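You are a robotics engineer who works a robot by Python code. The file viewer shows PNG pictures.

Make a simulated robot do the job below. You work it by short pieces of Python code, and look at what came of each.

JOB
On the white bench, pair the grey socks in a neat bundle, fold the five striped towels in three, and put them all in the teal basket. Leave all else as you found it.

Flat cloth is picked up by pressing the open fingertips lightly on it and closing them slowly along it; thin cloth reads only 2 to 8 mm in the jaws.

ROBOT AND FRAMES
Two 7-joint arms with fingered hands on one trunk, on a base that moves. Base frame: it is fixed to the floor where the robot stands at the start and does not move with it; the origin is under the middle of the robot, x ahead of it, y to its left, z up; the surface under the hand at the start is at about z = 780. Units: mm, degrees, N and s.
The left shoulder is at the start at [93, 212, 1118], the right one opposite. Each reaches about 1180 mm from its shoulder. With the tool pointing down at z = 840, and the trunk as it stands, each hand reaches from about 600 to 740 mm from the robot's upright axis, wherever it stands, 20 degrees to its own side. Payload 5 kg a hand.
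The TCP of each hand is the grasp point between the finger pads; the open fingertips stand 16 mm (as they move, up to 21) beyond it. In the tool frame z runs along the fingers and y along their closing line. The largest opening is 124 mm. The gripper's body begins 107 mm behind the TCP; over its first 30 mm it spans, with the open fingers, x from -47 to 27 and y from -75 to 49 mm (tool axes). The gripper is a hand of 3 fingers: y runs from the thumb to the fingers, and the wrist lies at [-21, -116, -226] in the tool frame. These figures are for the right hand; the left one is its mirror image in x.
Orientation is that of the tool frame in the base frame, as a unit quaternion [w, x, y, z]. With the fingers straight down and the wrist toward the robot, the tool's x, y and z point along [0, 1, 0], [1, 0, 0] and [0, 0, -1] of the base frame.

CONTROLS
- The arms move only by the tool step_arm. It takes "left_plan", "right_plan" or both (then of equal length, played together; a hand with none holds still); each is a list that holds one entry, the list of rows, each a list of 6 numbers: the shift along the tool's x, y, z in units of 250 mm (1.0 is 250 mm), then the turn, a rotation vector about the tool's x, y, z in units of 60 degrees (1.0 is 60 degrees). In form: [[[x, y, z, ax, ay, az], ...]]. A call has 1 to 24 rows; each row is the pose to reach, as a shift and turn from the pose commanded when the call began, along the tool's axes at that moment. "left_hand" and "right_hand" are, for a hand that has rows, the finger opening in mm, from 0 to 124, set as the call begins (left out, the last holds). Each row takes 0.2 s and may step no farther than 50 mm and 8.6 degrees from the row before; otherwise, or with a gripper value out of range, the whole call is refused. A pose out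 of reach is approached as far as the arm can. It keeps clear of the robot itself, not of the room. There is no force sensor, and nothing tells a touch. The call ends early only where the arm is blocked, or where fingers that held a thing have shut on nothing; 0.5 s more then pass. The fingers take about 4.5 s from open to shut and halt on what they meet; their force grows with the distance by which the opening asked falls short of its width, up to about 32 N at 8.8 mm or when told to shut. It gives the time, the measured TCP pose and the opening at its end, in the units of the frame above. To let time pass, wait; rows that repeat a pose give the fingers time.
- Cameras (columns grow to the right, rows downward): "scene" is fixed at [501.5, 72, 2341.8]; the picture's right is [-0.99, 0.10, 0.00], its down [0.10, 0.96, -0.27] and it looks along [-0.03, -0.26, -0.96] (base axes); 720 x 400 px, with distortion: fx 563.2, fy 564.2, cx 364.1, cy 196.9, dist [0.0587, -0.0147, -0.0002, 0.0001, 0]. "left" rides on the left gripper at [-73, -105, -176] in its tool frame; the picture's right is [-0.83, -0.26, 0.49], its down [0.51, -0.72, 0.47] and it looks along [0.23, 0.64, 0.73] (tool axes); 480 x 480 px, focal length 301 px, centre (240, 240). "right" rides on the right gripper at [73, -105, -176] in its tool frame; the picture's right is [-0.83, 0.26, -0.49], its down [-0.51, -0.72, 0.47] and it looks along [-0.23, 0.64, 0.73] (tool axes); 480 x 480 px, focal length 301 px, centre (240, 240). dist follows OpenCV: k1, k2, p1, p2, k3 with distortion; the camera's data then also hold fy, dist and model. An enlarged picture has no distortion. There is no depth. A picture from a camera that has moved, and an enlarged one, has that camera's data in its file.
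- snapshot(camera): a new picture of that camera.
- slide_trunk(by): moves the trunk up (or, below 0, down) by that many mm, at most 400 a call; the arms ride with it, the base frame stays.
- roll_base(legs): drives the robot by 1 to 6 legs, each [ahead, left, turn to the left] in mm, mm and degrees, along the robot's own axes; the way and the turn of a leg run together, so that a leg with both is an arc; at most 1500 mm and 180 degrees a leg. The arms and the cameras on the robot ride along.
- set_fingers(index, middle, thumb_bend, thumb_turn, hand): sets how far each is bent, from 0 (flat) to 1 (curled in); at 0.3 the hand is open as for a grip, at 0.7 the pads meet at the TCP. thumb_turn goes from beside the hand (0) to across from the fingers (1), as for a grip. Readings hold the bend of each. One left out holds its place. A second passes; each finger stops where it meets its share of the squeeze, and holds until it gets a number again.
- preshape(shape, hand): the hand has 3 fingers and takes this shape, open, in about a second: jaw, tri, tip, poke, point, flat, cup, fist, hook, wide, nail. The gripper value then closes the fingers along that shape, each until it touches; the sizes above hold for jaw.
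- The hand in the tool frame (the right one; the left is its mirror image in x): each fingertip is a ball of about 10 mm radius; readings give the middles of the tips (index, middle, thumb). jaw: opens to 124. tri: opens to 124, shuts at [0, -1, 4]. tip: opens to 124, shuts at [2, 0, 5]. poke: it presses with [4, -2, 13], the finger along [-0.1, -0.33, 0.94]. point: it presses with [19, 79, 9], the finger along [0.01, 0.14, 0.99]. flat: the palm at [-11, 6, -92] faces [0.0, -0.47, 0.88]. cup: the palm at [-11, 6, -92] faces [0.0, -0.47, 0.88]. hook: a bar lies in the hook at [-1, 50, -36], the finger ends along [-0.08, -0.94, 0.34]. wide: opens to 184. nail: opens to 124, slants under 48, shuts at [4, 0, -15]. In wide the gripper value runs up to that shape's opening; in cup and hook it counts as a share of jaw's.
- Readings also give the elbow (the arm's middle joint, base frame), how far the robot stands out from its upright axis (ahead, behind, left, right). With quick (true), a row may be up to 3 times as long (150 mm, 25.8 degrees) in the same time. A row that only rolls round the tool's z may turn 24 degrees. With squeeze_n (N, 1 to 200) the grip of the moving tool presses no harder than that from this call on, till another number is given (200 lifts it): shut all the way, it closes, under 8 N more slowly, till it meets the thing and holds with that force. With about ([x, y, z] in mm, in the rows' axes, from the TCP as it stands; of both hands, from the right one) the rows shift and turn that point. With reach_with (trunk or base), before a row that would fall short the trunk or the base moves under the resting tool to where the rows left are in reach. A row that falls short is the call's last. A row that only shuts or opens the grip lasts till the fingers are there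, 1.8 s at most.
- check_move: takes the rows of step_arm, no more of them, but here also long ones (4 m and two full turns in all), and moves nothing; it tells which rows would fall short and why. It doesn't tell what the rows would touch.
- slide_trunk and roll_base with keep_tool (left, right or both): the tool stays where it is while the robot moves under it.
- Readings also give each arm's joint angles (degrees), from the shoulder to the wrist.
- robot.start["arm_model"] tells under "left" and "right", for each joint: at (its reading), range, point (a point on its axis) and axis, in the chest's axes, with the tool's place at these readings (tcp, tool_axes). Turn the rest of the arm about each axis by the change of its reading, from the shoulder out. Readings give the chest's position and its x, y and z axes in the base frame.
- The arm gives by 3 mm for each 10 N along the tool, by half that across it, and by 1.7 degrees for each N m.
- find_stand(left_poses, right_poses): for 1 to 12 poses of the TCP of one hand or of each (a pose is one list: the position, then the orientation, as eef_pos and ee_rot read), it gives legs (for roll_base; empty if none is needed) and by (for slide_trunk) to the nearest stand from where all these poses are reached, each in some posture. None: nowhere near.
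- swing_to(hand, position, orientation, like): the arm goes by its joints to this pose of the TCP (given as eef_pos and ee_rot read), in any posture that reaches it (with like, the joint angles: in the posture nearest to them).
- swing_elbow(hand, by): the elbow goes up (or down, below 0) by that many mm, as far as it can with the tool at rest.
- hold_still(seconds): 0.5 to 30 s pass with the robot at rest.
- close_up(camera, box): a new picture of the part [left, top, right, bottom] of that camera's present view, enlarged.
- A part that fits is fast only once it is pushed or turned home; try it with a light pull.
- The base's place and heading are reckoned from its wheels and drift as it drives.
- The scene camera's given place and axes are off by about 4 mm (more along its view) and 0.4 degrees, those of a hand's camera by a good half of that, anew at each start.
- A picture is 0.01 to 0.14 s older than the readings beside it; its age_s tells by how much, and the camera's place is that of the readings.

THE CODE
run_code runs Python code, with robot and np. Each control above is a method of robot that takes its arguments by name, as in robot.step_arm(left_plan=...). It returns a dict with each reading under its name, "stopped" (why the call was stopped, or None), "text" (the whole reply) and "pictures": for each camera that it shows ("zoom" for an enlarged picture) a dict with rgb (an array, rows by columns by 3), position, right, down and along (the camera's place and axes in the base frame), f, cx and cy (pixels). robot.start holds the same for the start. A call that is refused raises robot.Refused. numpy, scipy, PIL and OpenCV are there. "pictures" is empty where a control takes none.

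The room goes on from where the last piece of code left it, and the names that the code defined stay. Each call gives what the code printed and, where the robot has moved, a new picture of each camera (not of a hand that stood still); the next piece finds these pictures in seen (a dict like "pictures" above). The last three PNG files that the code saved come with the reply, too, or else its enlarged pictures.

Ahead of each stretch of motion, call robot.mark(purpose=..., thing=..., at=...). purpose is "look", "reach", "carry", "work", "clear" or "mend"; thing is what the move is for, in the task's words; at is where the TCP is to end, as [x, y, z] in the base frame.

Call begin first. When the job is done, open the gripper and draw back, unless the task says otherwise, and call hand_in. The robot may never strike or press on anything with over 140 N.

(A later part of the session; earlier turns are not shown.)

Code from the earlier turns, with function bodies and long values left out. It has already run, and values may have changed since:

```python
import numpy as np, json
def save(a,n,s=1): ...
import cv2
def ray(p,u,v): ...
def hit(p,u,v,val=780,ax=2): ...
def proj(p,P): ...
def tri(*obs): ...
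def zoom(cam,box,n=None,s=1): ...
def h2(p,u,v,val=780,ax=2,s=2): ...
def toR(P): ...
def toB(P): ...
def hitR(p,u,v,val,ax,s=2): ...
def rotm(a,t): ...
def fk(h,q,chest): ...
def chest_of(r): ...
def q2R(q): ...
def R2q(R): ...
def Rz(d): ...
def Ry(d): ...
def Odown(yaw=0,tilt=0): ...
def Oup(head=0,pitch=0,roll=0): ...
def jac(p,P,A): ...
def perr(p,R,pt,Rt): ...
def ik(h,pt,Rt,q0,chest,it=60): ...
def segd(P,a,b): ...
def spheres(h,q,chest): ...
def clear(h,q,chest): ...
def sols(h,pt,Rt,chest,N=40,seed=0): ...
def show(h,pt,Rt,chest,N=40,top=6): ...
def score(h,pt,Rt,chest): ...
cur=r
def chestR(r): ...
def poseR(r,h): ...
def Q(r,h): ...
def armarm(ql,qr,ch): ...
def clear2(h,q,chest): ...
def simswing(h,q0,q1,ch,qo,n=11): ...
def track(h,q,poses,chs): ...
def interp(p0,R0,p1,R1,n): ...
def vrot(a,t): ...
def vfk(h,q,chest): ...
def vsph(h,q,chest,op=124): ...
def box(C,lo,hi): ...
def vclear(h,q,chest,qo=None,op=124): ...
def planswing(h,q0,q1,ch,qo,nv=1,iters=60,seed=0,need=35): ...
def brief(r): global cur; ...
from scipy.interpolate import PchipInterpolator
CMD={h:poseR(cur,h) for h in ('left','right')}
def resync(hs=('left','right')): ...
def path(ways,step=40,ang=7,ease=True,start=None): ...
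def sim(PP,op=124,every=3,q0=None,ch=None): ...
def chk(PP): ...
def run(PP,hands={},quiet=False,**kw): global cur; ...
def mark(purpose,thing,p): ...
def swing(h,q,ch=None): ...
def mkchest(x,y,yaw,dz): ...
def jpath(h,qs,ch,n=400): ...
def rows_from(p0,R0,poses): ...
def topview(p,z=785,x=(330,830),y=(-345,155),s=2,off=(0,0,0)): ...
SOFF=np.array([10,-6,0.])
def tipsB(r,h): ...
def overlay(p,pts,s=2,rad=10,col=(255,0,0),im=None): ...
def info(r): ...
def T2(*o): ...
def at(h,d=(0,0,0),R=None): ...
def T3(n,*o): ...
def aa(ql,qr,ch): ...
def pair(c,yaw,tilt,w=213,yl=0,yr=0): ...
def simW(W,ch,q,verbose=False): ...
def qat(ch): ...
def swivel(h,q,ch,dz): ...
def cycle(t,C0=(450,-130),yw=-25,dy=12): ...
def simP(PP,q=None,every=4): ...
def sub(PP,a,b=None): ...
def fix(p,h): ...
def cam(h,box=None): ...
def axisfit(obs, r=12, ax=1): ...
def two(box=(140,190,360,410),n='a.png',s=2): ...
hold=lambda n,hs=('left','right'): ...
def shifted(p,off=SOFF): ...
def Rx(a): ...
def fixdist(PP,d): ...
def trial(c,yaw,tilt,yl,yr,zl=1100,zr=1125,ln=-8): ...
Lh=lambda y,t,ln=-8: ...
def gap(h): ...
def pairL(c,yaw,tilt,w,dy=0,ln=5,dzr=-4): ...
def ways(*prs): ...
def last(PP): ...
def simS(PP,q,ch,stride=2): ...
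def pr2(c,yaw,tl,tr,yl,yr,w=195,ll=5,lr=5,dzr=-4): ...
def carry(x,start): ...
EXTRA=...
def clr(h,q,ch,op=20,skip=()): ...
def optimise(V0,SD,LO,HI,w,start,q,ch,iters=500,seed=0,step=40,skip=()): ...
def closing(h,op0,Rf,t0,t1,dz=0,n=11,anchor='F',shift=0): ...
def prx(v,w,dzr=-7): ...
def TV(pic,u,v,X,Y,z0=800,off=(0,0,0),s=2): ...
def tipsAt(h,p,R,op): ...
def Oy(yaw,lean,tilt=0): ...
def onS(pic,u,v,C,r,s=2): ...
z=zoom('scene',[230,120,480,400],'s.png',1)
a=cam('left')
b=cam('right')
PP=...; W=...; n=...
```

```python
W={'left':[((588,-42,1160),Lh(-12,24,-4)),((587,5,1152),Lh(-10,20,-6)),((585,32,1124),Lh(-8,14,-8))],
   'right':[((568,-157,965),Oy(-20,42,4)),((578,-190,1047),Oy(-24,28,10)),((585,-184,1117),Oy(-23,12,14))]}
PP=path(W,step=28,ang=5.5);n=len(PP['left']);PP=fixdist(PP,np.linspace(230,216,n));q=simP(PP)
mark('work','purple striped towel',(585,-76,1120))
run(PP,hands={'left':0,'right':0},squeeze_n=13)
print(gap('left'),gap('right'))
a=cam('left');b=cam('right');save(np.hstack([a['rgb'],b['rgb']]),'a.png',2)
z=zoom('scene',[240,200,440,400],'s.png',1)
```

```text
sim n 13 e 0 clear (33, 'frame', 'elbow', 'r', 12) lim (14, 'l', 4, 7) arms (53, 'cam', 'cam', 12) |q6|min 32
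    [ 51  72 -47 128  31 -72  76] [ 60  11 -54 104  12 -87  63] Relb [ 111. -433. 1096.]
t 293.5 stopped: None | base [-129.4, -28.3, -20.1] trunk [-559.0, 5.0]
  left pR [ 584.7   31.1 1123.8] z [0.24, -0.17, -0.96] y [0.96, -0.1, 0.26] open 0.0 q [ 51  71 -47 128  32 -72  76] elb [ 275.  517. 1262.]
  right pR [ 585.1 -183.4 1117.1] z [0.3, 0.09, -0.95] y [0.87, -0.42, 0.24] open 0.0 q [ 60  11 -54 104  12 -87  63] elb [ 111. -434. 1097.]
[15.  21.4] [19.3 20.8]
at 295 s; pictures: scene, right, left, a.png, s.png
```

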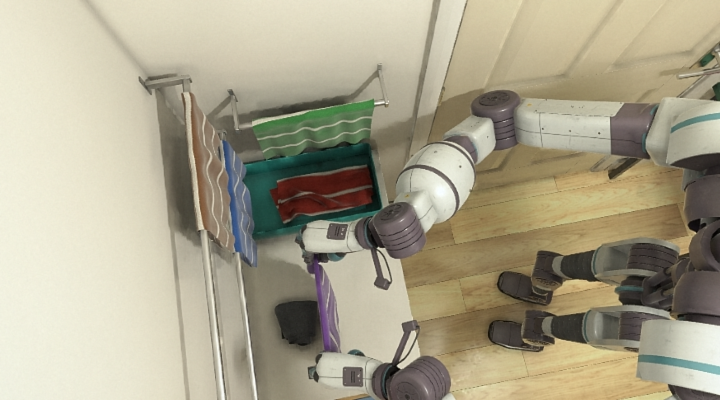

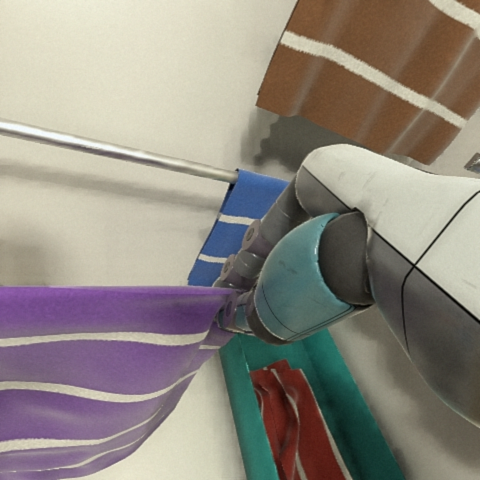

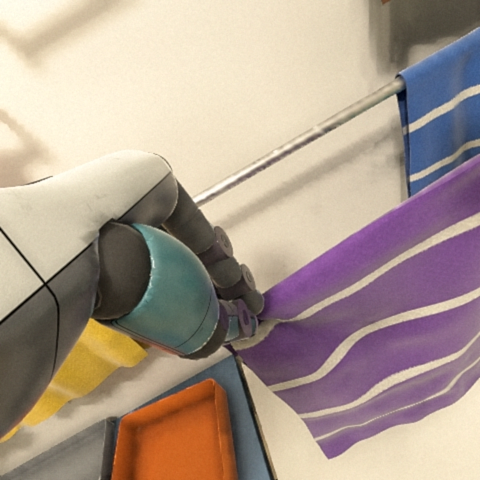

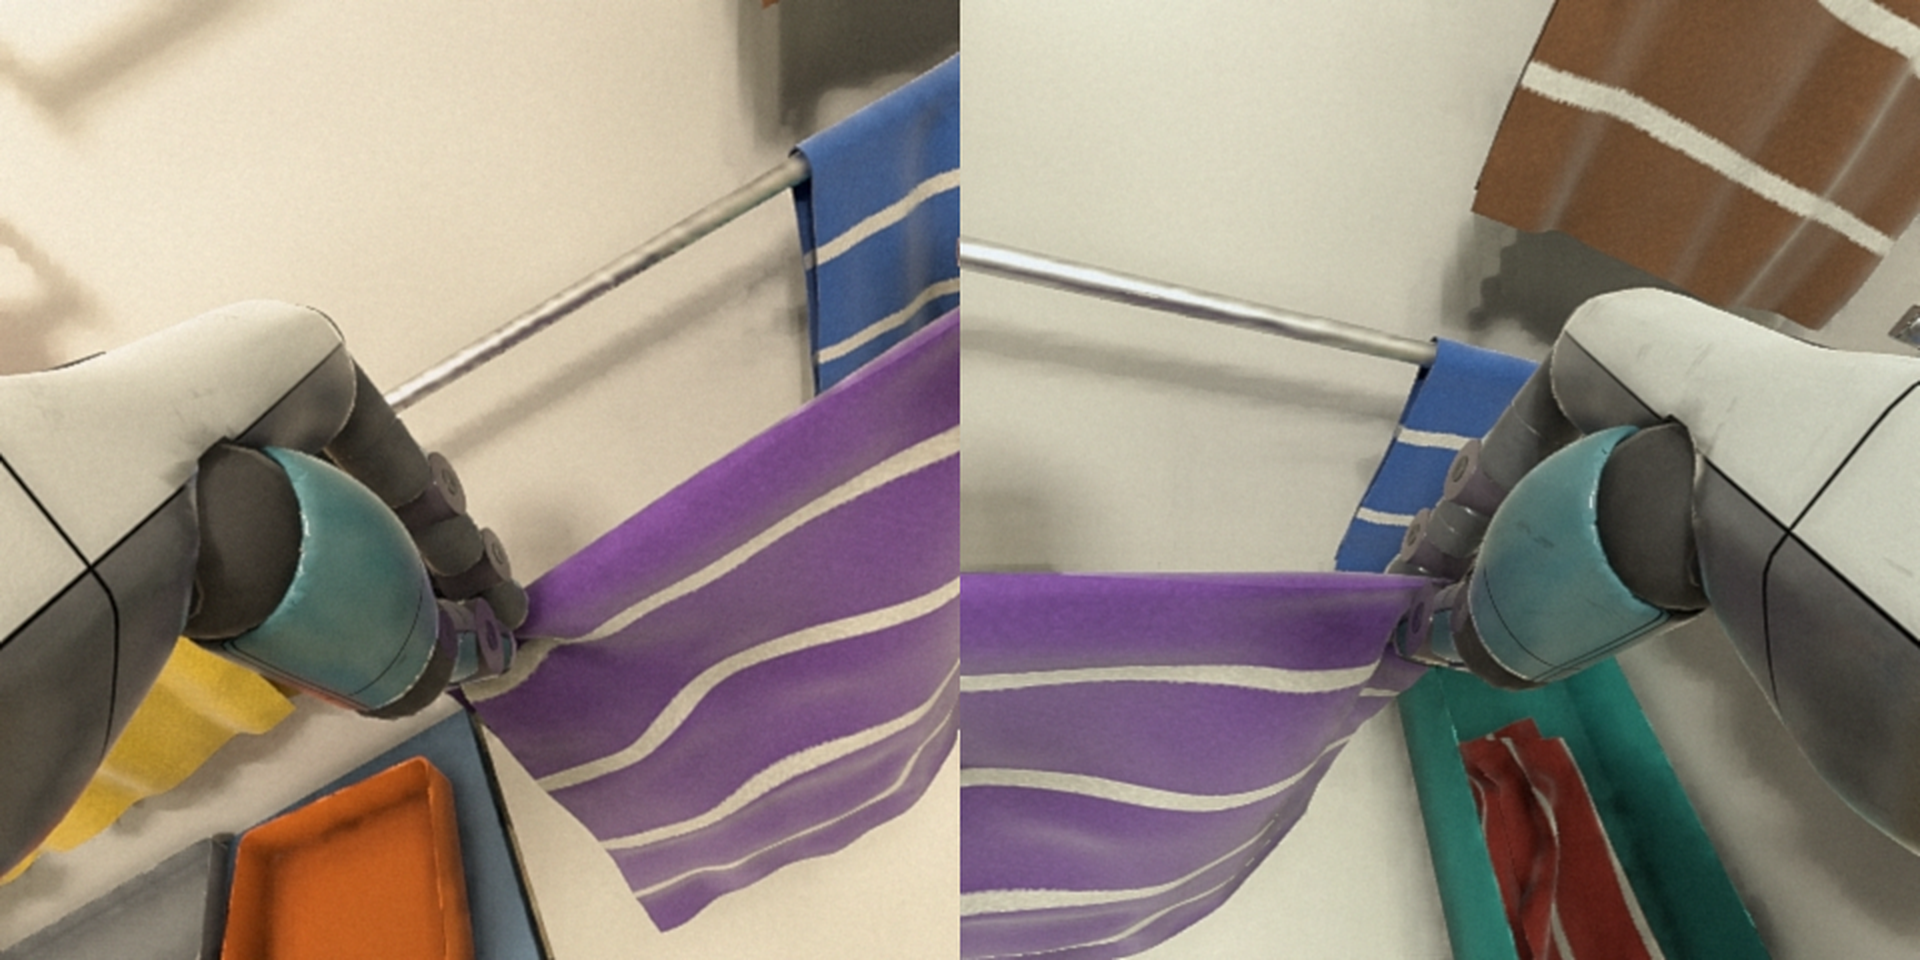

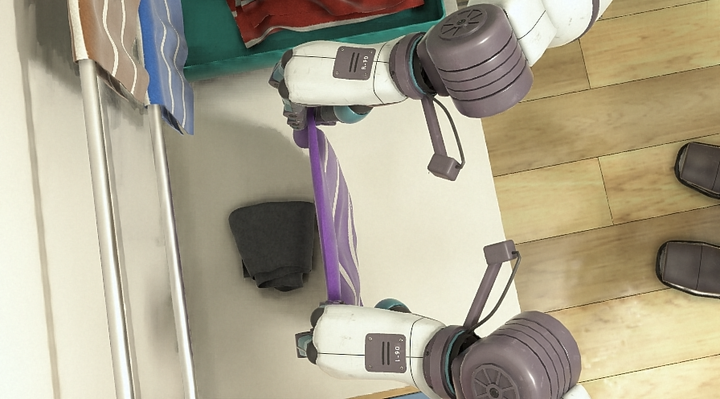

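```python
a=cam('left',[200,250,440,490-10]);b=cam('right',[40,250,280,480]);save(np.hstack([a['rgb'],b['rgb']]),'a.png',2)
z=zoom('scene',[290,240,370,370],'s.png',2)
print(a['rgb'].shape)
```

```text
(480, 480, 3)
at 296 s; pictures: a.png, s.png
```

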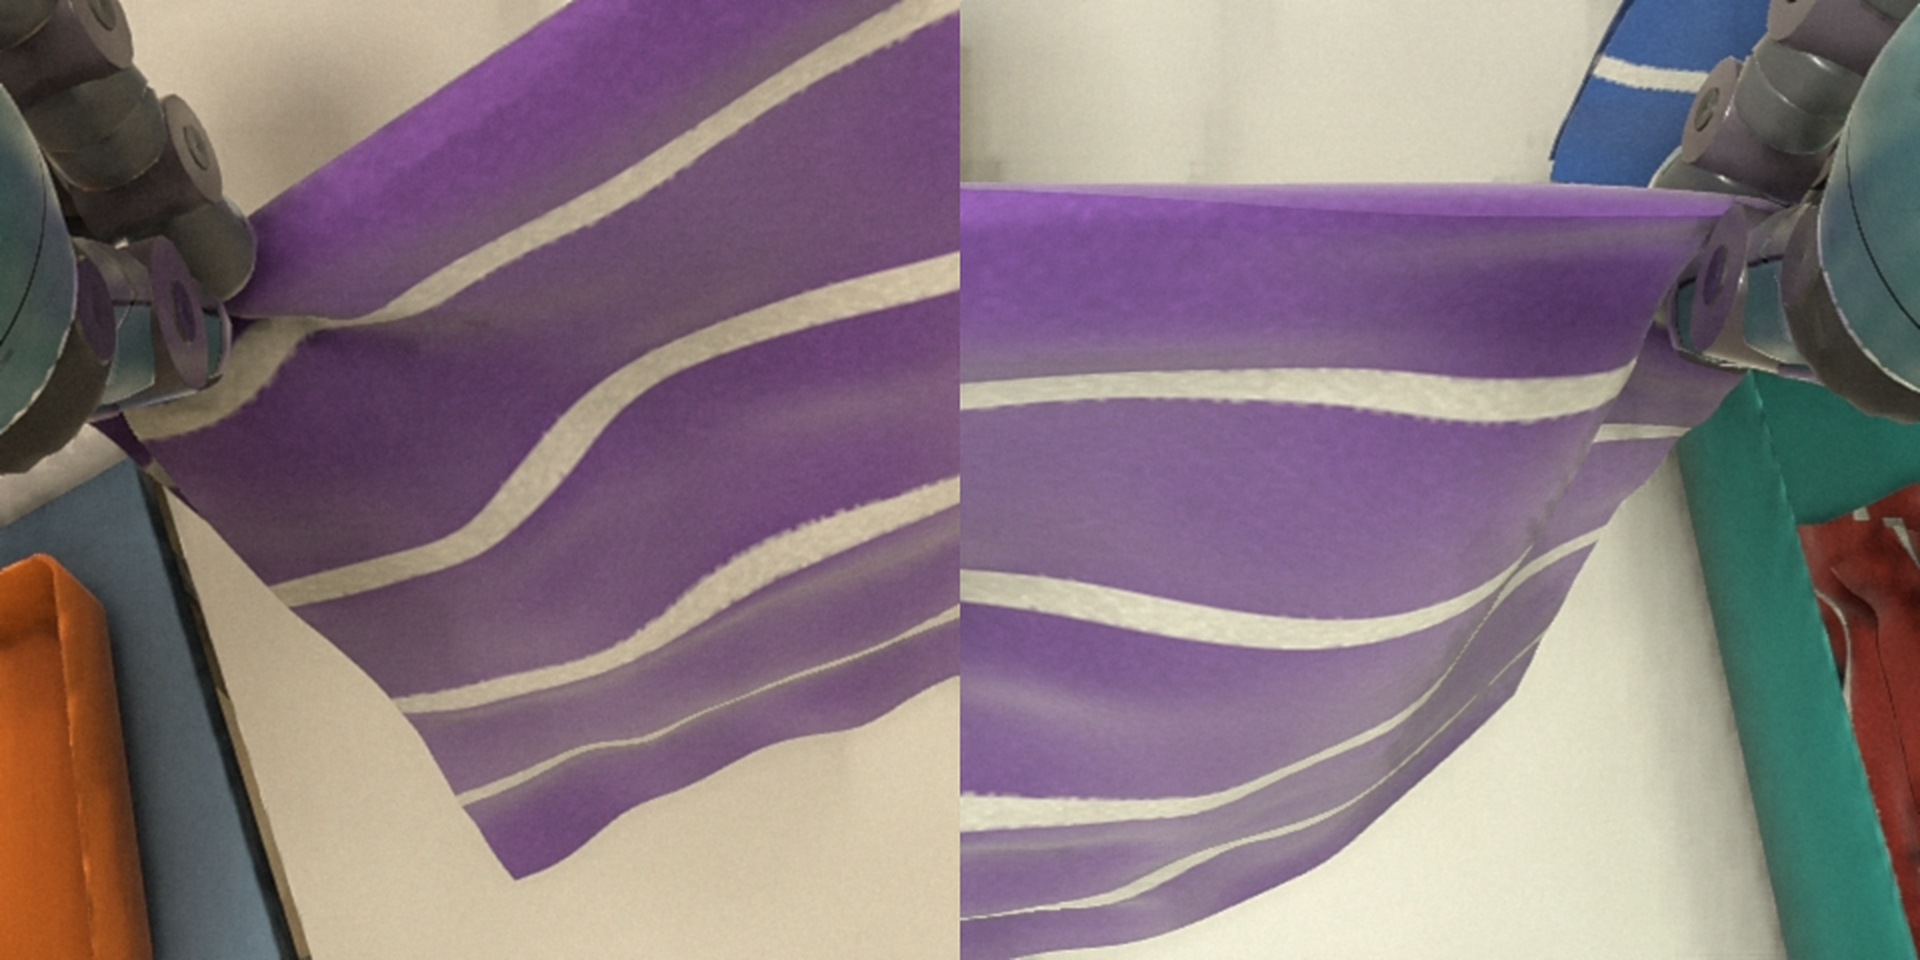

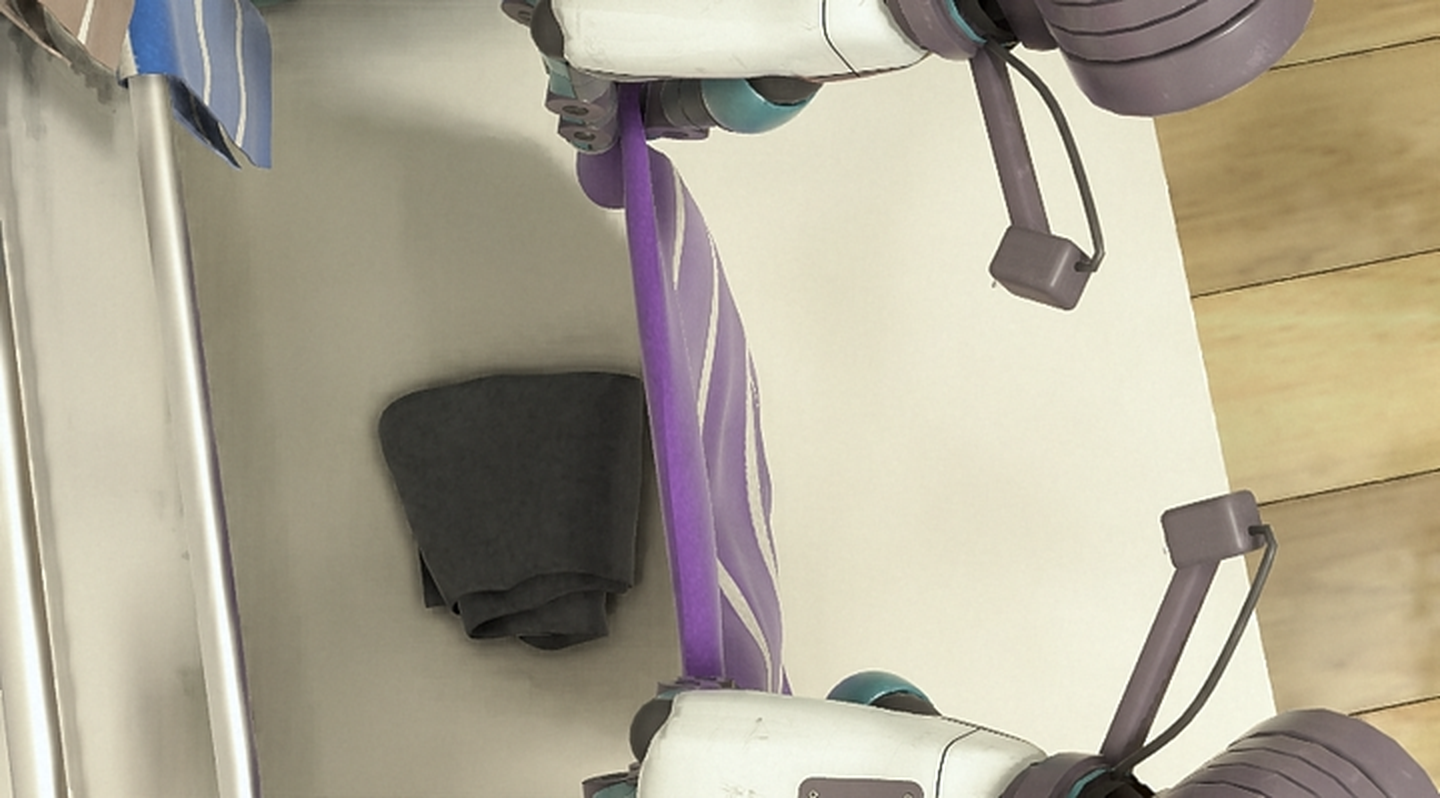

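```python
L=np.array(CMD['left'][0]);Rr=np.array(CMD['right'][0])
for X in (560,575,590,605):
    print(X,'L edge',[np.round(hitR(a,u,v,X,0)).astype(int).tolist() for u,v in[(135,422),(280,595),(400,705),(462,800),(515,880)]])
for Y in (45,60,75):
    print('Y',Y,[np.round(hitR(a,u,v,Y,1)).astype(int).tolist() for u,v in[(135,422),(280,595),(400,705),(462,800),(515,880)]])
for X in (575,590,605,620):
    print(X,'R edge',[np.round(hitR(b,u-960,v,X,0)).astype(int).tolist() for u,v in[(1745,375),(1685,432),(1598,536),(1542,634),(1517,690)]])
for X in (565,575,585):
    print(X,'R mid',[np.round(hitR(b,u-960,v,X,0)).astype(int).tolist() for u,v in[(1300,185),(1300,385),(1200,625),(1100,810),(1050,908)]])
    print(X,'L mid',[np.round(hitR(a,u,v,X,0)).astype(int).tolist() for u,v in[(480,60),(640,175),(780,315),(850,520),(860,655),(850,725)]])
import importlib.util;print(importlib.util.find_spec('numba'),importlib.util.find_spec('mujoco'))
```

```text
560 L edge [[560, 45, 1118], [560, 46, 1053], [560, 41, 991], [560, 45, 931], [560, 48, 868]]
575 L edge [[575, 50, 1100], [575, 51, 1027], [575, 46, 957], [575, 50, 890], [575, 54, 819]]
590 L edge [[590, 56, 1081], [590, 56, 1000], [590, 51, 923], [590, 56, 849], [590, 60, 771]]
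605 L edge [[605, 61, 1062], [605, 62, 974], [605, 56, 889], [605, 61, 809], [605, 66, 722]]
Y 45 [[560, 45, 1118], [558, 45, 1056], [571, 45, 966], [560, 45, 930], [551, 45, 896]]
Y 60 [[602, 60, 1066], [600, 60, 983], [617, 60, 863], [603, 60, 815], [590, 60, 770]]
Y 75 [[644, 75, 1014], [641, 75, 910], [662, 75, 760], [645, 75, 700], [629, 75, 644]]
575 R edge [[575, -190, 1089], [575, -185, 1068], [575, -180, 1025], [575, -181, 974], [575, -183, 939]]
590 R edge [[590, -204, 1063], [590, -198, 1040], [590, -192, 991], [590, -193, 933], [590, -196, 893]]
605 R edge [[605, -217, 1038], [605, -211, 1012], [605, -204, 957], [605, -205, 892], [605, -208, 847]]
620 R edge [[620, -231, 1013], [620, -224, 984], [620, -216, 923], [620, -217, 851], [620, -221, 801]]
565 R mid [[565, -104, 1151], [565, -110, 1105], [565, -103, 1024], [565, -90, 927], [565, -81, 855]]
565 L mid [[565, -30, 1147], [565, -48, 1105], [565, -66, 1048], [565, -71, 955], [565, -65, 880], [565, -57, 837]]
575 R mid [[575, -105, 1138], [575, -112, 1088], [575, -104, 999], [575, -90, 893], [575, -80, 813]]
575 L mid [[575, -32, 1137], [575, -51, 1092], [575, -71, 1030], [575, -76, 931], [575, -70, 850], [575, -62, 804]]
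585 R mid [[585, -107, 1126], [585, -114, 1071], [585, -105, 973], [585, -90, 858], [585, -79, 771]]
585 L mid [[585, -35, 1127], [585, -55, 1080], [585, -76, 1013], [585, -81, 907], [585, -75, 820], [585, -66, 771]]
at 296 s; pictures: none, as the robot has not moved
```

```python
def cloth2d(wp,sg,Lg=15,mub=.35,muc=.5,ds=8.,side=1,bite=16,v=220.,snap=6,th=3.,zb=787):
    # wp: rows (X,z,tilt) of TCP; sg: crest position from short hem; side=+1: short flap on +X
    N=int(round(386/ds))+1;s=np.linspace(0,386,N);ds=s[1];g=9810.;B=g*Lg**3;m=ds
    ks=2.5e7/ds;kb=B/ds;dt=min(0.25*np.sqrt(m/ks)*2,0.2*np.sqrt(m*ds*ds/kb));kc=ks*.25
    wp=np.array(wp,float);d=np.r_[0,np.cumsum(np.maximum(np.linalg.norm(np.diff(wp[:,:2],axis=0),axis=1),8))];f=PchipInterpolator(d/v,wp);T=d[-1]/v
    u=s-sg;held=np.abs(u)<=bite+4
    def loc(u): return np.stack([-side*np.sign(u)*np.minimum(np.abs(u),2.),np.maximum(np.abs(u)-2,0)-bite+4],1)
    def place(w,l):
        t=np.radians(w[2]);y=np.array([np.cos(t),np.sin(t)]);z=np.array([np.sin(t),-np.cos(t)]);return w[:2]+l[:,:1]*y+l[:,1:]*z
    P=place(np.r_[wp[0,:2],0],loc(u));V=np.zeros_like(P);lh=loc(u[held]);I,J=np.triu_indices(N-1,0);out=[];t=-.4;k=0;nx=0
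    ii,jj=np.meshgrid(np.arange(N),np.arange(N-1),indexing='ij');okp=(np.abs(ii-jj-.5)>2)
    while t<T+.9:
        e=np.diff(P,axis=0);l=np.sqrt((e*e).sum(1));n=e/l[:,None];F=np.zeros_like(P);F[:,1]=-g*m
        fs=((ks*(l-ds)+.15*np.sqrt(ks*m)*((V[1:]-V[:-1])*n).sum(1)))[:,None]*n;F[:-1]+=fs;F[1:]-=fs
        a=np.arctan2(n[:-1,0]*n[1:,1]-n[:-1,1]*n[1:,0],(n[:-1]*n[1:]).sum(1));nn=np.stack([-n[:,1],n[:,0]],1)/l[:,None]
        w=((V[1:]-V[:-1])*nn).sum(1);M=kb*a+kb*.004*np.diff(w);f1=M[:,None]*nn[:-1];f2=M[:,None]*nn[1:]
        F[:-2]-=f1;F[1:-1]+=f1+f2;F[2:]-=f2
        if k%20==0:
            c=(P[:-1]+P[1:])/2;D=((P[:,None]-c[None])**2).sum(2);pi,pj=np.nonzero((D<(ds*.5+th+4)**2)&okp)
        if len(pi):
            r=P[pi]-P[pj];tt=np.clip((r*n[pj]).sum(1)/l[pj],0,1)[:,None];dv=r-tt*e[pj];dd=np.sqrt((dv*dv).sum(1))+1e-9;pen=th-dd;mk=pen>0
            if mk.any():
                p_,q_,tt,nv=pi[mk],pj[mk],tt[mk],dv[mk]/dd[mk,None];vr=V[p_]-V[q_]*(1-tt)-V[q_+1]*tt;vn=(vr*nv).sum(1);fn=np.maximum(kc*.3*pen[mk]-.1*np.sqrt(kc*m)*vn,0);vt=vr-vn[:,None]*nv;sp=np.sqrt((vt*vt).sum(1))+1e-9
                fc=fn[:,None]*nv-(np.minimum(muc*fn,sp*m/dt*.08)/sp)[:,None]*vt;np.add.at(F,p_,fc);np.add.at(F,q_,-fc*(1-tt));np.add.at(F,q_+1,-fc*tt)
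        V+=dt*(F/m-4*V);low=P[:,1]+dt*V[:,1]<zb+1.5
        if low.any():
            dvn=(zb+1.5-P[low,1])/dt-V[low,1];V[low,1]+=dvn;V[low,0]-=np.sign(V[low,0])*np.minimum(np.abs(V[low,0]),mub*dvn)
        if t<T+.2: V[held]=(place(f(np.clip(t,0,T))*[1,1,min(1,(t+.4)/.2)],lh)-P[held])/dt
        P=P+dt*V;t+=dt;k+=1
        if t>=nx*T/snap and nx<=snap: out.append(P.copy());nx+=1
    out.append(P.copy());return s,out
def rep(s,P):
    dx=np.sign(np.diff(P[:,0]));i=np.nonzero(dx[1:]!=dx[:-1])[0]+1
    return [(int(s[k]),int(P[k,0])) for k in np.r_[0,i,len(s)-1]],int(P[:,1].max()-787)
def draw(res,n='m.png'):
    ims=[]
    for s,out in res:
        im=np.full((330,480,3),255,np.uint8)
        for k,P in enumerate(out):
            c=(200,0,0) if k==len(out)-1 else (0,0,200) if k==len(out)-2 else (170,170,170)
            cv2.polylines(im,[np.round(np.stack([(P[:,0]-400)*1.8,320-(P[:,1]-787)*1.8],1)).astype(np.int32)],False,c,1,cv2.LINE_AA)
        ims.append(im)
    while len(ims)%3: ims.append(np.full_like(ims[0],255))
    save(np.vstack([np.hstack(ims[i:i+3]) for i in range(0,len(ims),3)]),n)
import time;t0=time.time()
red=[(590,1072,10),(582,1040,10),(520,985,10),(450,919,10),(490,901,8),(545,853,5),(588,808,3)]
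res=[cloth2d(red,125,Lg,side=-1) for Lg in(12,17,24)]
for s,o in res: print(rep(s,o[-1]))
draw(res);print(time.time()-t0)
```

```text
([(0, 488), (128, 608), (265, 475), (386, 594)], 10)
([(0, 491), (128, 609), (265, 478), (386, 596)], 17)
([(0, 509), (120, 618), (273, 483), (386, 593)], 22)
2.130810499191284
at 296 s; pictures: m.png
```

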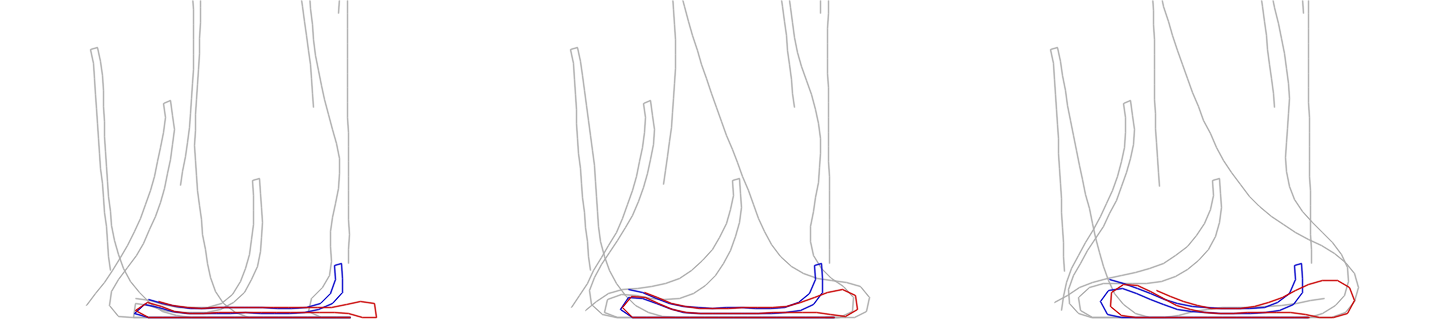

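```python
import os;print(os.cpu_count())
def pth(sg,X3,z3,X4,z4=812):
    e=129-sg
    return [(480,1075+e,5),(486,1040+e,5),(548,985+e,8),(612,919+e,10),(575,899+e,8),(520,853+e*.9,5),(X3,z3,2),(X4,z4,0)]
res=[]
for sg,args in[(75,(485,862,515)),(85,(485,852,508)),(95,(485,843,500))]:
    for Lg in(12,17,24):
        r=cloth2d(pth(sg,*args),sg,Lg,side=1,snap=9);res.append(r);print(sg,Lg,rep(r[0],r[1][-1]))
draw(res)
```

```text
2
75 12 ([(0, 499), (16, 485), (72, 531), (128, 477), (257, 600), (386, 476)], 17)
75 17 ([(0, 475), (40, 509), (104, 450), (257, 591), (386, 469)], 24)
75 24 ([(0, 500), (40, 535), (128, 471), (257, 588), (386, 468)], 37)
85 12 ([(0, 516), (32, 484), (80, 518), (128, 472), (257, 591), (386, 463)], 20)
85 17 ([(0, 513), (40, 477), (80, 512), (136, 474), (265, 596), (386, 482)], 27)
85 24 ([(0, 533), (96, 445), (265, 597), (386, 482)], 23)
95 12 ([(0, 522), (96, 430), (265, 594), (386, 479)], 13)
95 17 ([(0, 523), (96, 433), (265, 594), (386, 480)], 17)
95 24 ([(0, 540), (104, 448), (265, 596), (386, 480)], 23)
at 296 s; pictures: m.png
```

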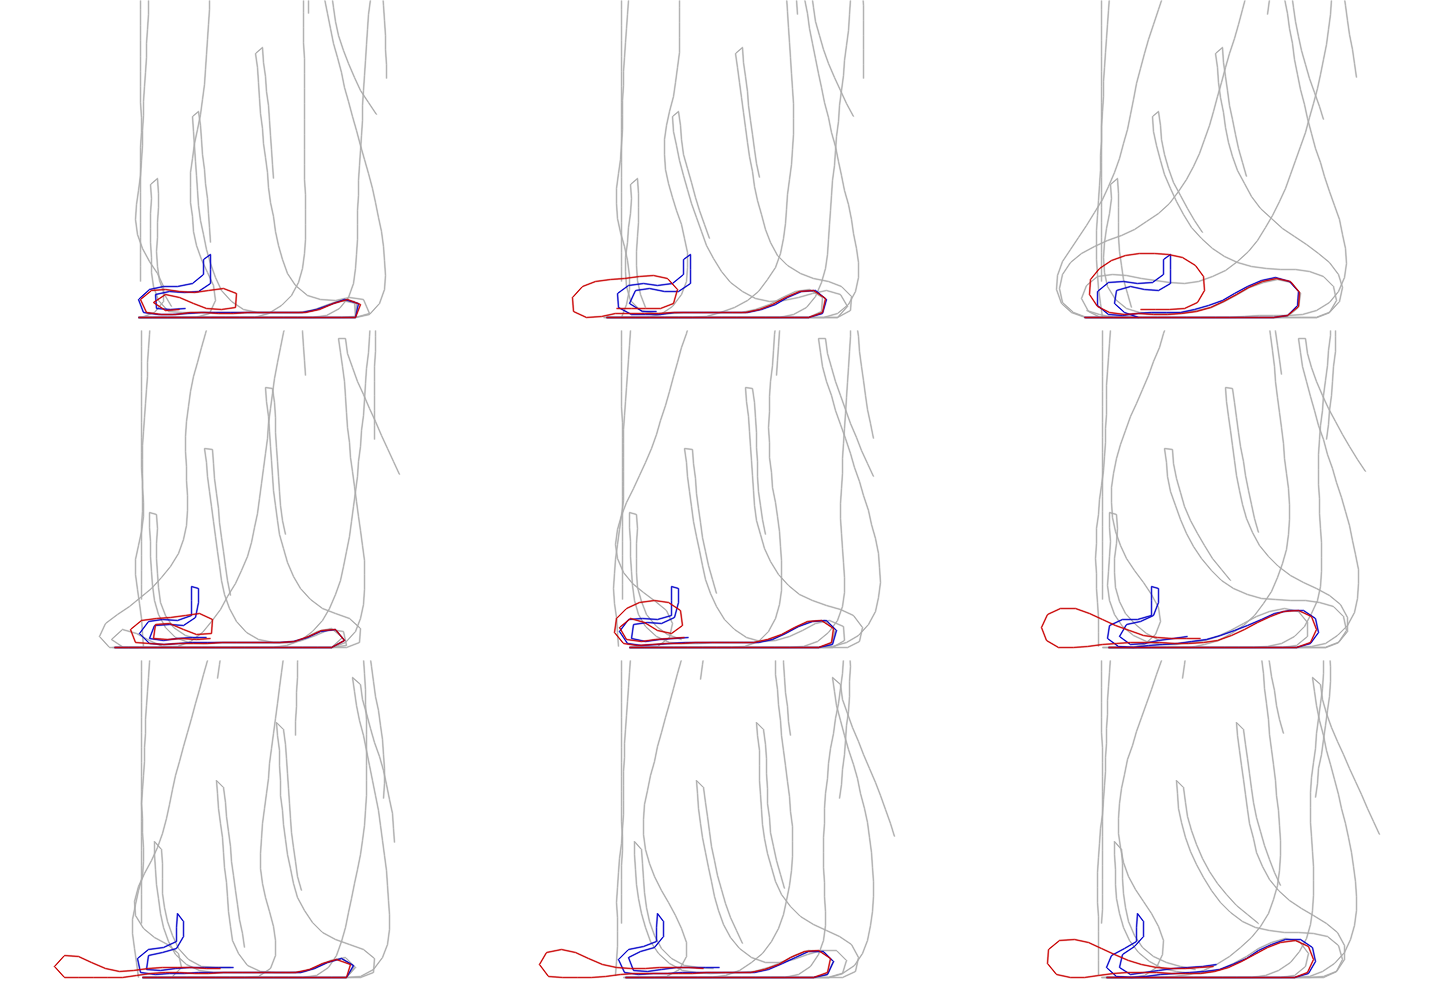

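```python
res=[]
for sg,dz,Xe in[(75,15,392),(95,-15,420)]:
    for Lg in(12,17,24):
        r=cloth2d([(665,1145+dz,20),(660,1100+dz,18),(600,1033+dz,12),(520,950+dz,6),(455+(Xe-405)*.3,880+dz*.7,2),(Xe,818,0)],sg,Lg,side=1,snap=7);res.append(r);print(sg,Lg,rep(r[0],r[1][-1]),int(np.interp(257,r[0],r[1][-1][:,0])))
draw(res)
W={'left':[((625,36,1136),Lh(-8,20,-8)),((662,36,1130),Lh(-8,24,-8)),((658,35,1088),Lh(-8,20,-8)),((600,34,1018),Lh(-8,14,-8)),((520,33,936),Lh(-8,8,-7)),((460,32,870),Lh(-8,3,-6)),((422,32,818),Lh(-8,0,-5))],
   'right':[((625,-178,1150),Oy(-22,12,22)),((660,-177,1156),Oy(-22,12,27)),((656,-178,1114),Oy(-22,12,24)),((598,-179,1044),Oy(-22,11,16)),((518,-180,960),Oy(-22,9,8)),((450,-180,884),Oy(-22,7,3)),((396,-180,812),Oy(-22,5,0))]}
PP=path(W,step=34,ang=6);q=simP(PP);chk(PP)
print([round(np.linalg.norm(l[0]-r[0])) for l,r in zip(PP['left'],PP['right'])])
```

```text
75 12 ([(0, 442), (80, 368), (386, 675)], 11) 545
75 17 ([(0, 442), (80, 370), (386, 676)], 16) 546
75 24 ([(0, 419), (72, 358), (386, 667)], 23) 538
95 12 ([(0, 488), (96, 394), (386, 681)], 12) 551
95 17 ([(0, 485), (96, 393), (386, 678)], 16) 549
95 24 ([(0, 486), (104, 392), (386, 669)], 22) 540
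sim n 18 e 0 clear (17, 'wallY', 'elbow', 'r', 15) lim (16, 'l', 4, 0) arms (34, 'cam', 'cam', 17) |q6|min 63
    [ 29  64 -60 125  10 -67  89] [ 38  24 -65 109   6 -80  67] Relb [ -62. -461.  992.]
every row is in reach
left fingertips at the last pose, as now bent (base frame): [[418.0, 55.0, 815.0], [424.0, 80.0, 812.0], [408.0, 67.0, 814.0]]
right fingertips at the last pose, as now bent (base frame): [[417.0, -140.0, 807.0], [409.0, -165.0, 805.0], [399.0, -147.0, 807.0]]
[215, 215, 214, 215, 215, 215, 215, 215, 215, 215, 214, 214, 213, 213, 213, 213, 213, 214]
at 296 s; pictures: scene, m.png
```

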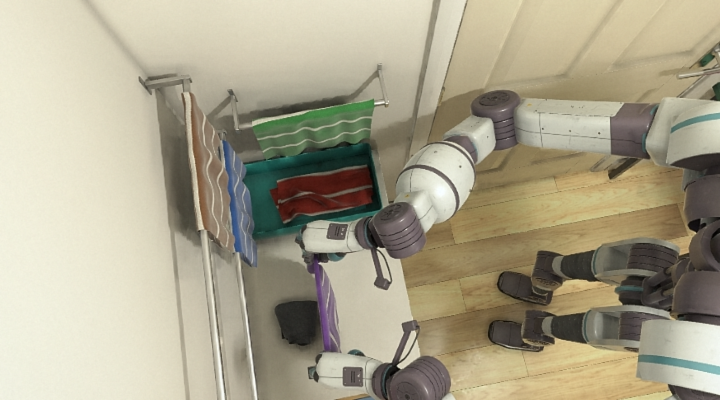

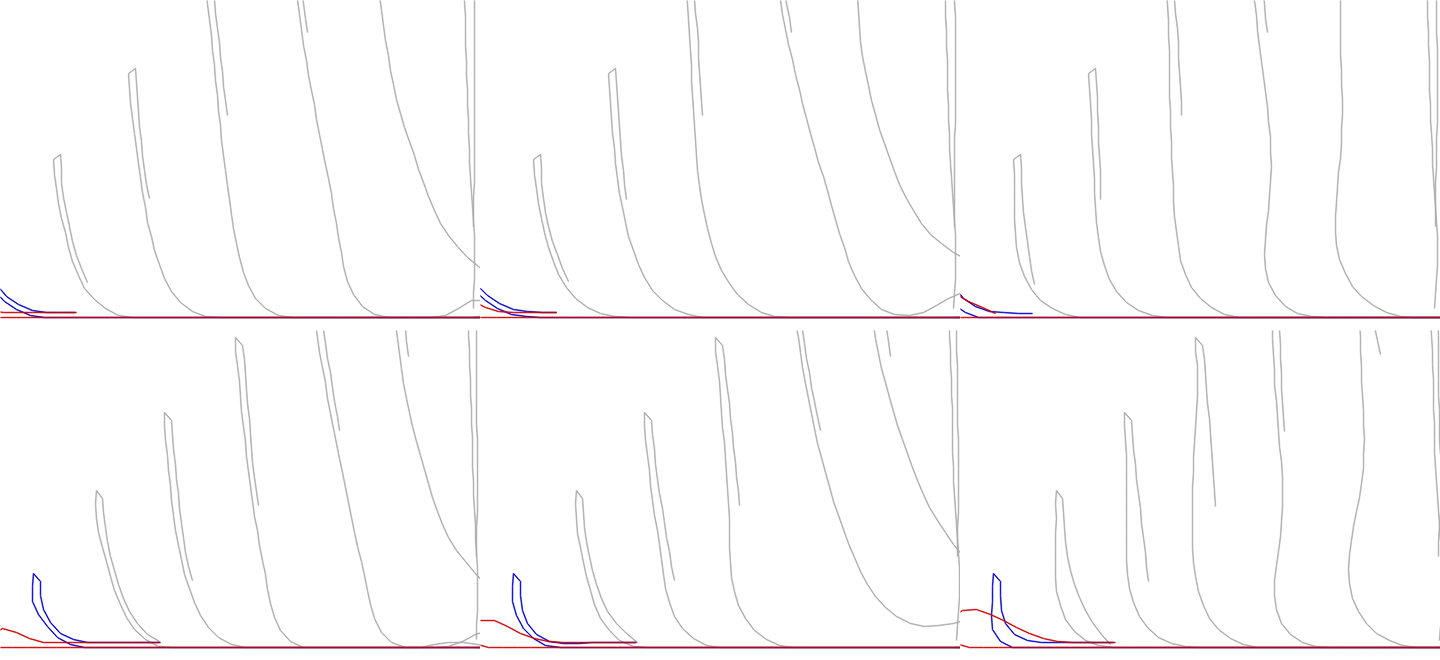

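```python
mark('work','purple striped towel',(409,-74,815))
run(PP)
print(gap('left'),gap('right'))
a=cam('left');b=cam('right');save(np.hstack([a['rgb'],b['rgb']]),'a.png',2)
zs=zoom('scene',[240,230,420,400]);save(topview(zs,787,off=SOFF),'t.png')
```

```text
t 299.6 stopped: None | base [-129.4, -28.4, -20.1] trunk [-559.0, 5.0]
  left pR [422.3  32.  818.2] z [0.0, -0.08, -1.0] y [0.99, -0.14, 0.01] open 0.0 q [ 30  64 -61 125  10 -67  89] elb [ 231.  506. 1162.]
  right pR [ 396.2 -179.9  812.6] z [0.04, 0.08, -1.0] y [0.93, -0.37, 0.01] open 0.0 q [ 38  24 -65 109   6 -79  68] elb [ -61. -462.  993.]
[14.7 20.6] [19.3 20.8]
at 300 s; pictures: scene, right, left, a.png, t.png
```

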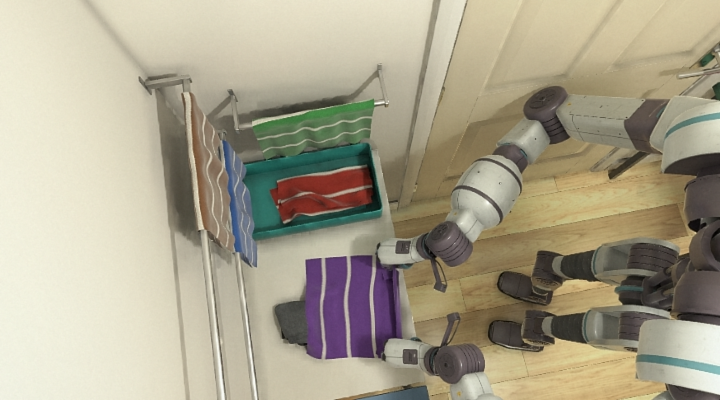

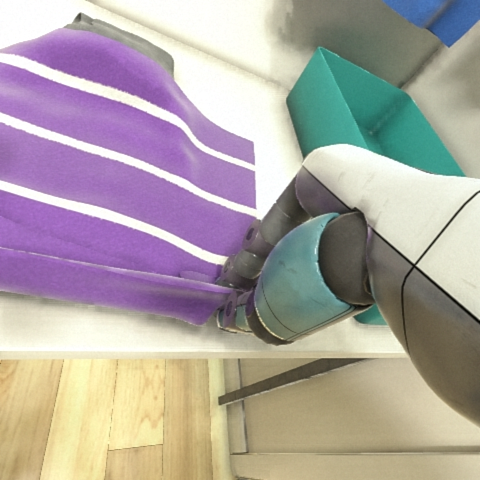

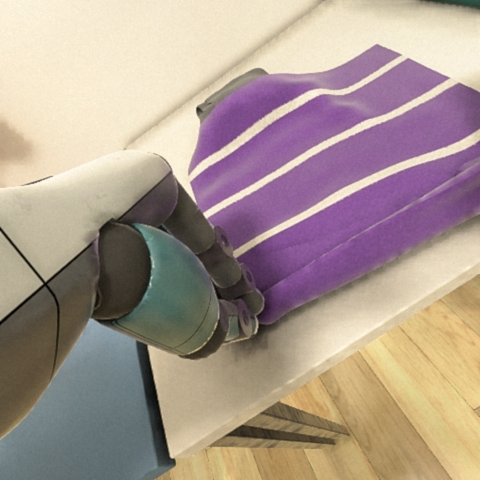

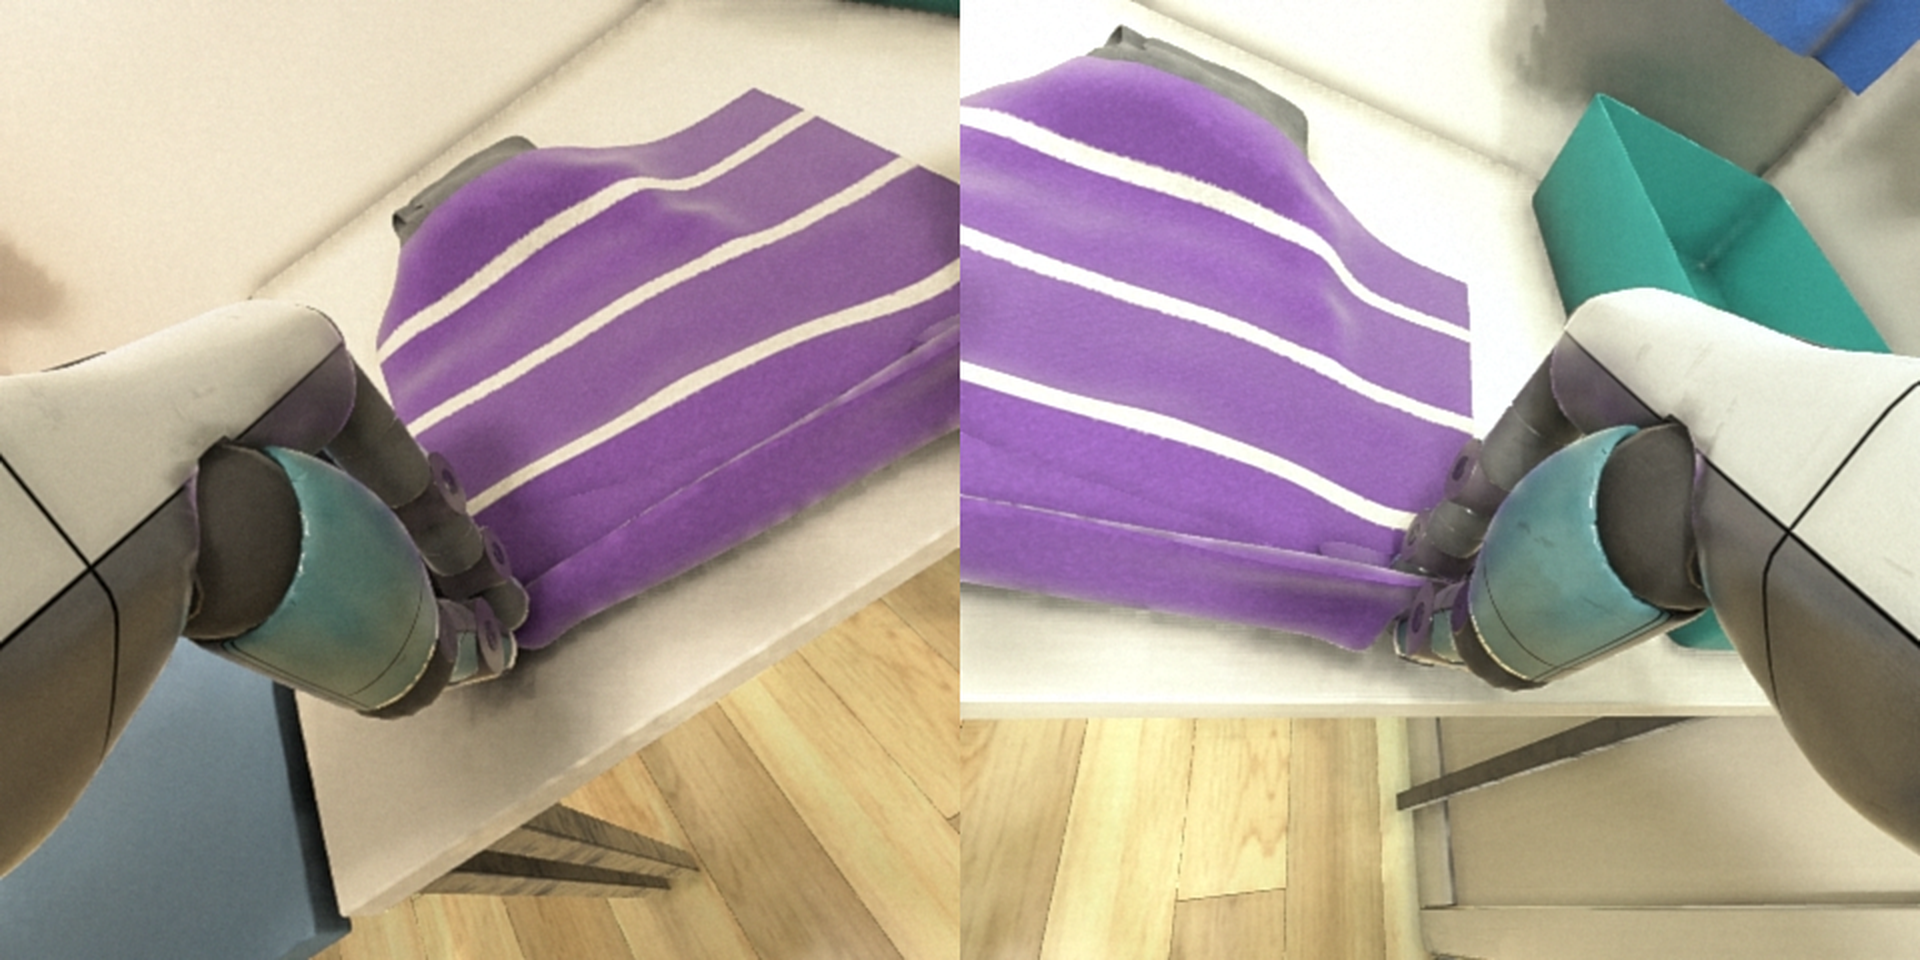

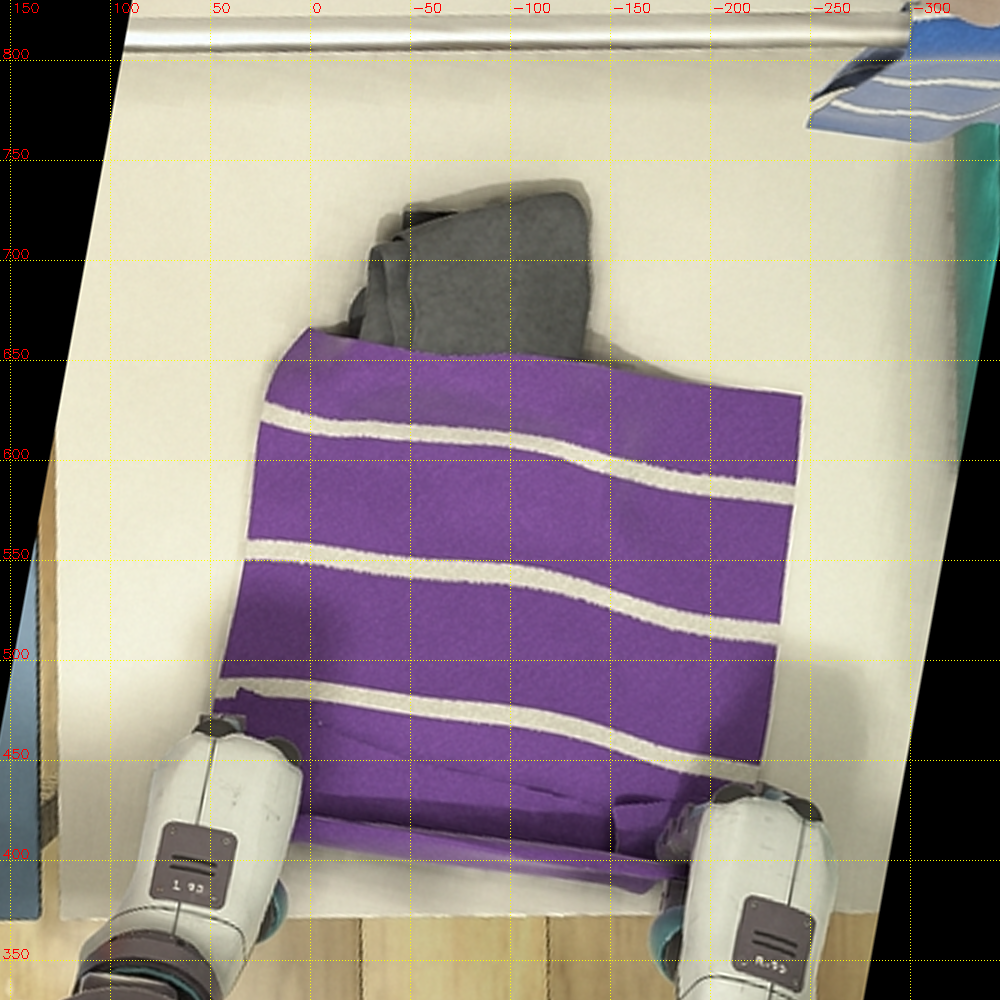

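```python
W={'left':[((421,32,824),Lh(-8,0,-5)),((432,30,852),Lh(-8,0,-5)),((490,16,858),Lh(-8,0,-4)),((543,3,830),Lh(-9,0.5,-3))],
   'right':[((395,-180,819),Oy(-22,5,0)),((406,-181,847),Oy(-22,5,0)),((460,-187,852),Oy(-19,4,0)),((507,-193,822),Oy(-14,3,0.5))]}
PP=path(W,step=22,ang=6);PP={h:[CMD[h]]*2+PP[h] for h in PP};q=simP(PP)
mark('reach','purple striped towel',(525,-95,826))
run(PP,hands={'left':60,'right':60})
a=cam('left');b=cam('right')
ims=[overlay(p,toB(tipsAt(h,CMD[h][0]-[0,0,26],CMD[h][1],60))) for h,p in(('left',a),('right',b))]
save(np.hstack(ims),'a.png')
save(np.hstack([topview(a,789,x=(440,640),y=(-100,100),s=4),topview(b,781,x=(410,610),y=(-290,-90),s=4)]),'t.png')
```

```text
sim n 12 e 0 clear (13, 'wallY', 'elbow', 'r', 3) lim (17, 'l', 4, 3) arms (19, 'cam', 'cam', 10) |q6|min 64
    [ 40  58 -60 111  20 -64  76] [ 47  18 -65  94  14 -71  56] Relb [  19. -446. 1025.]
t 303.3 stopped: None | base [-129.4, -28.3, -20.1] trunk [-559.0, 5.0]
  left pR [543.5   3.3 830.5] z [0.0, -0.05, -1.0] y [0.99, -0.16, 0.01] open 59.4 q [ 40  58 -60 111  20 -64  76] elb [ 274.  457. 1147.]
  right pR [ 507.3 -193.5  823. ] z [0.02, 0.05, -1.0] y [0.97, -0.24, 0.0] open 58.3 q [ 47  18 -64  94  14 -71  56] elb [  20. -445. 1024.]
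at 303 s; pictures: scene, right, left, a.png, t.png
```

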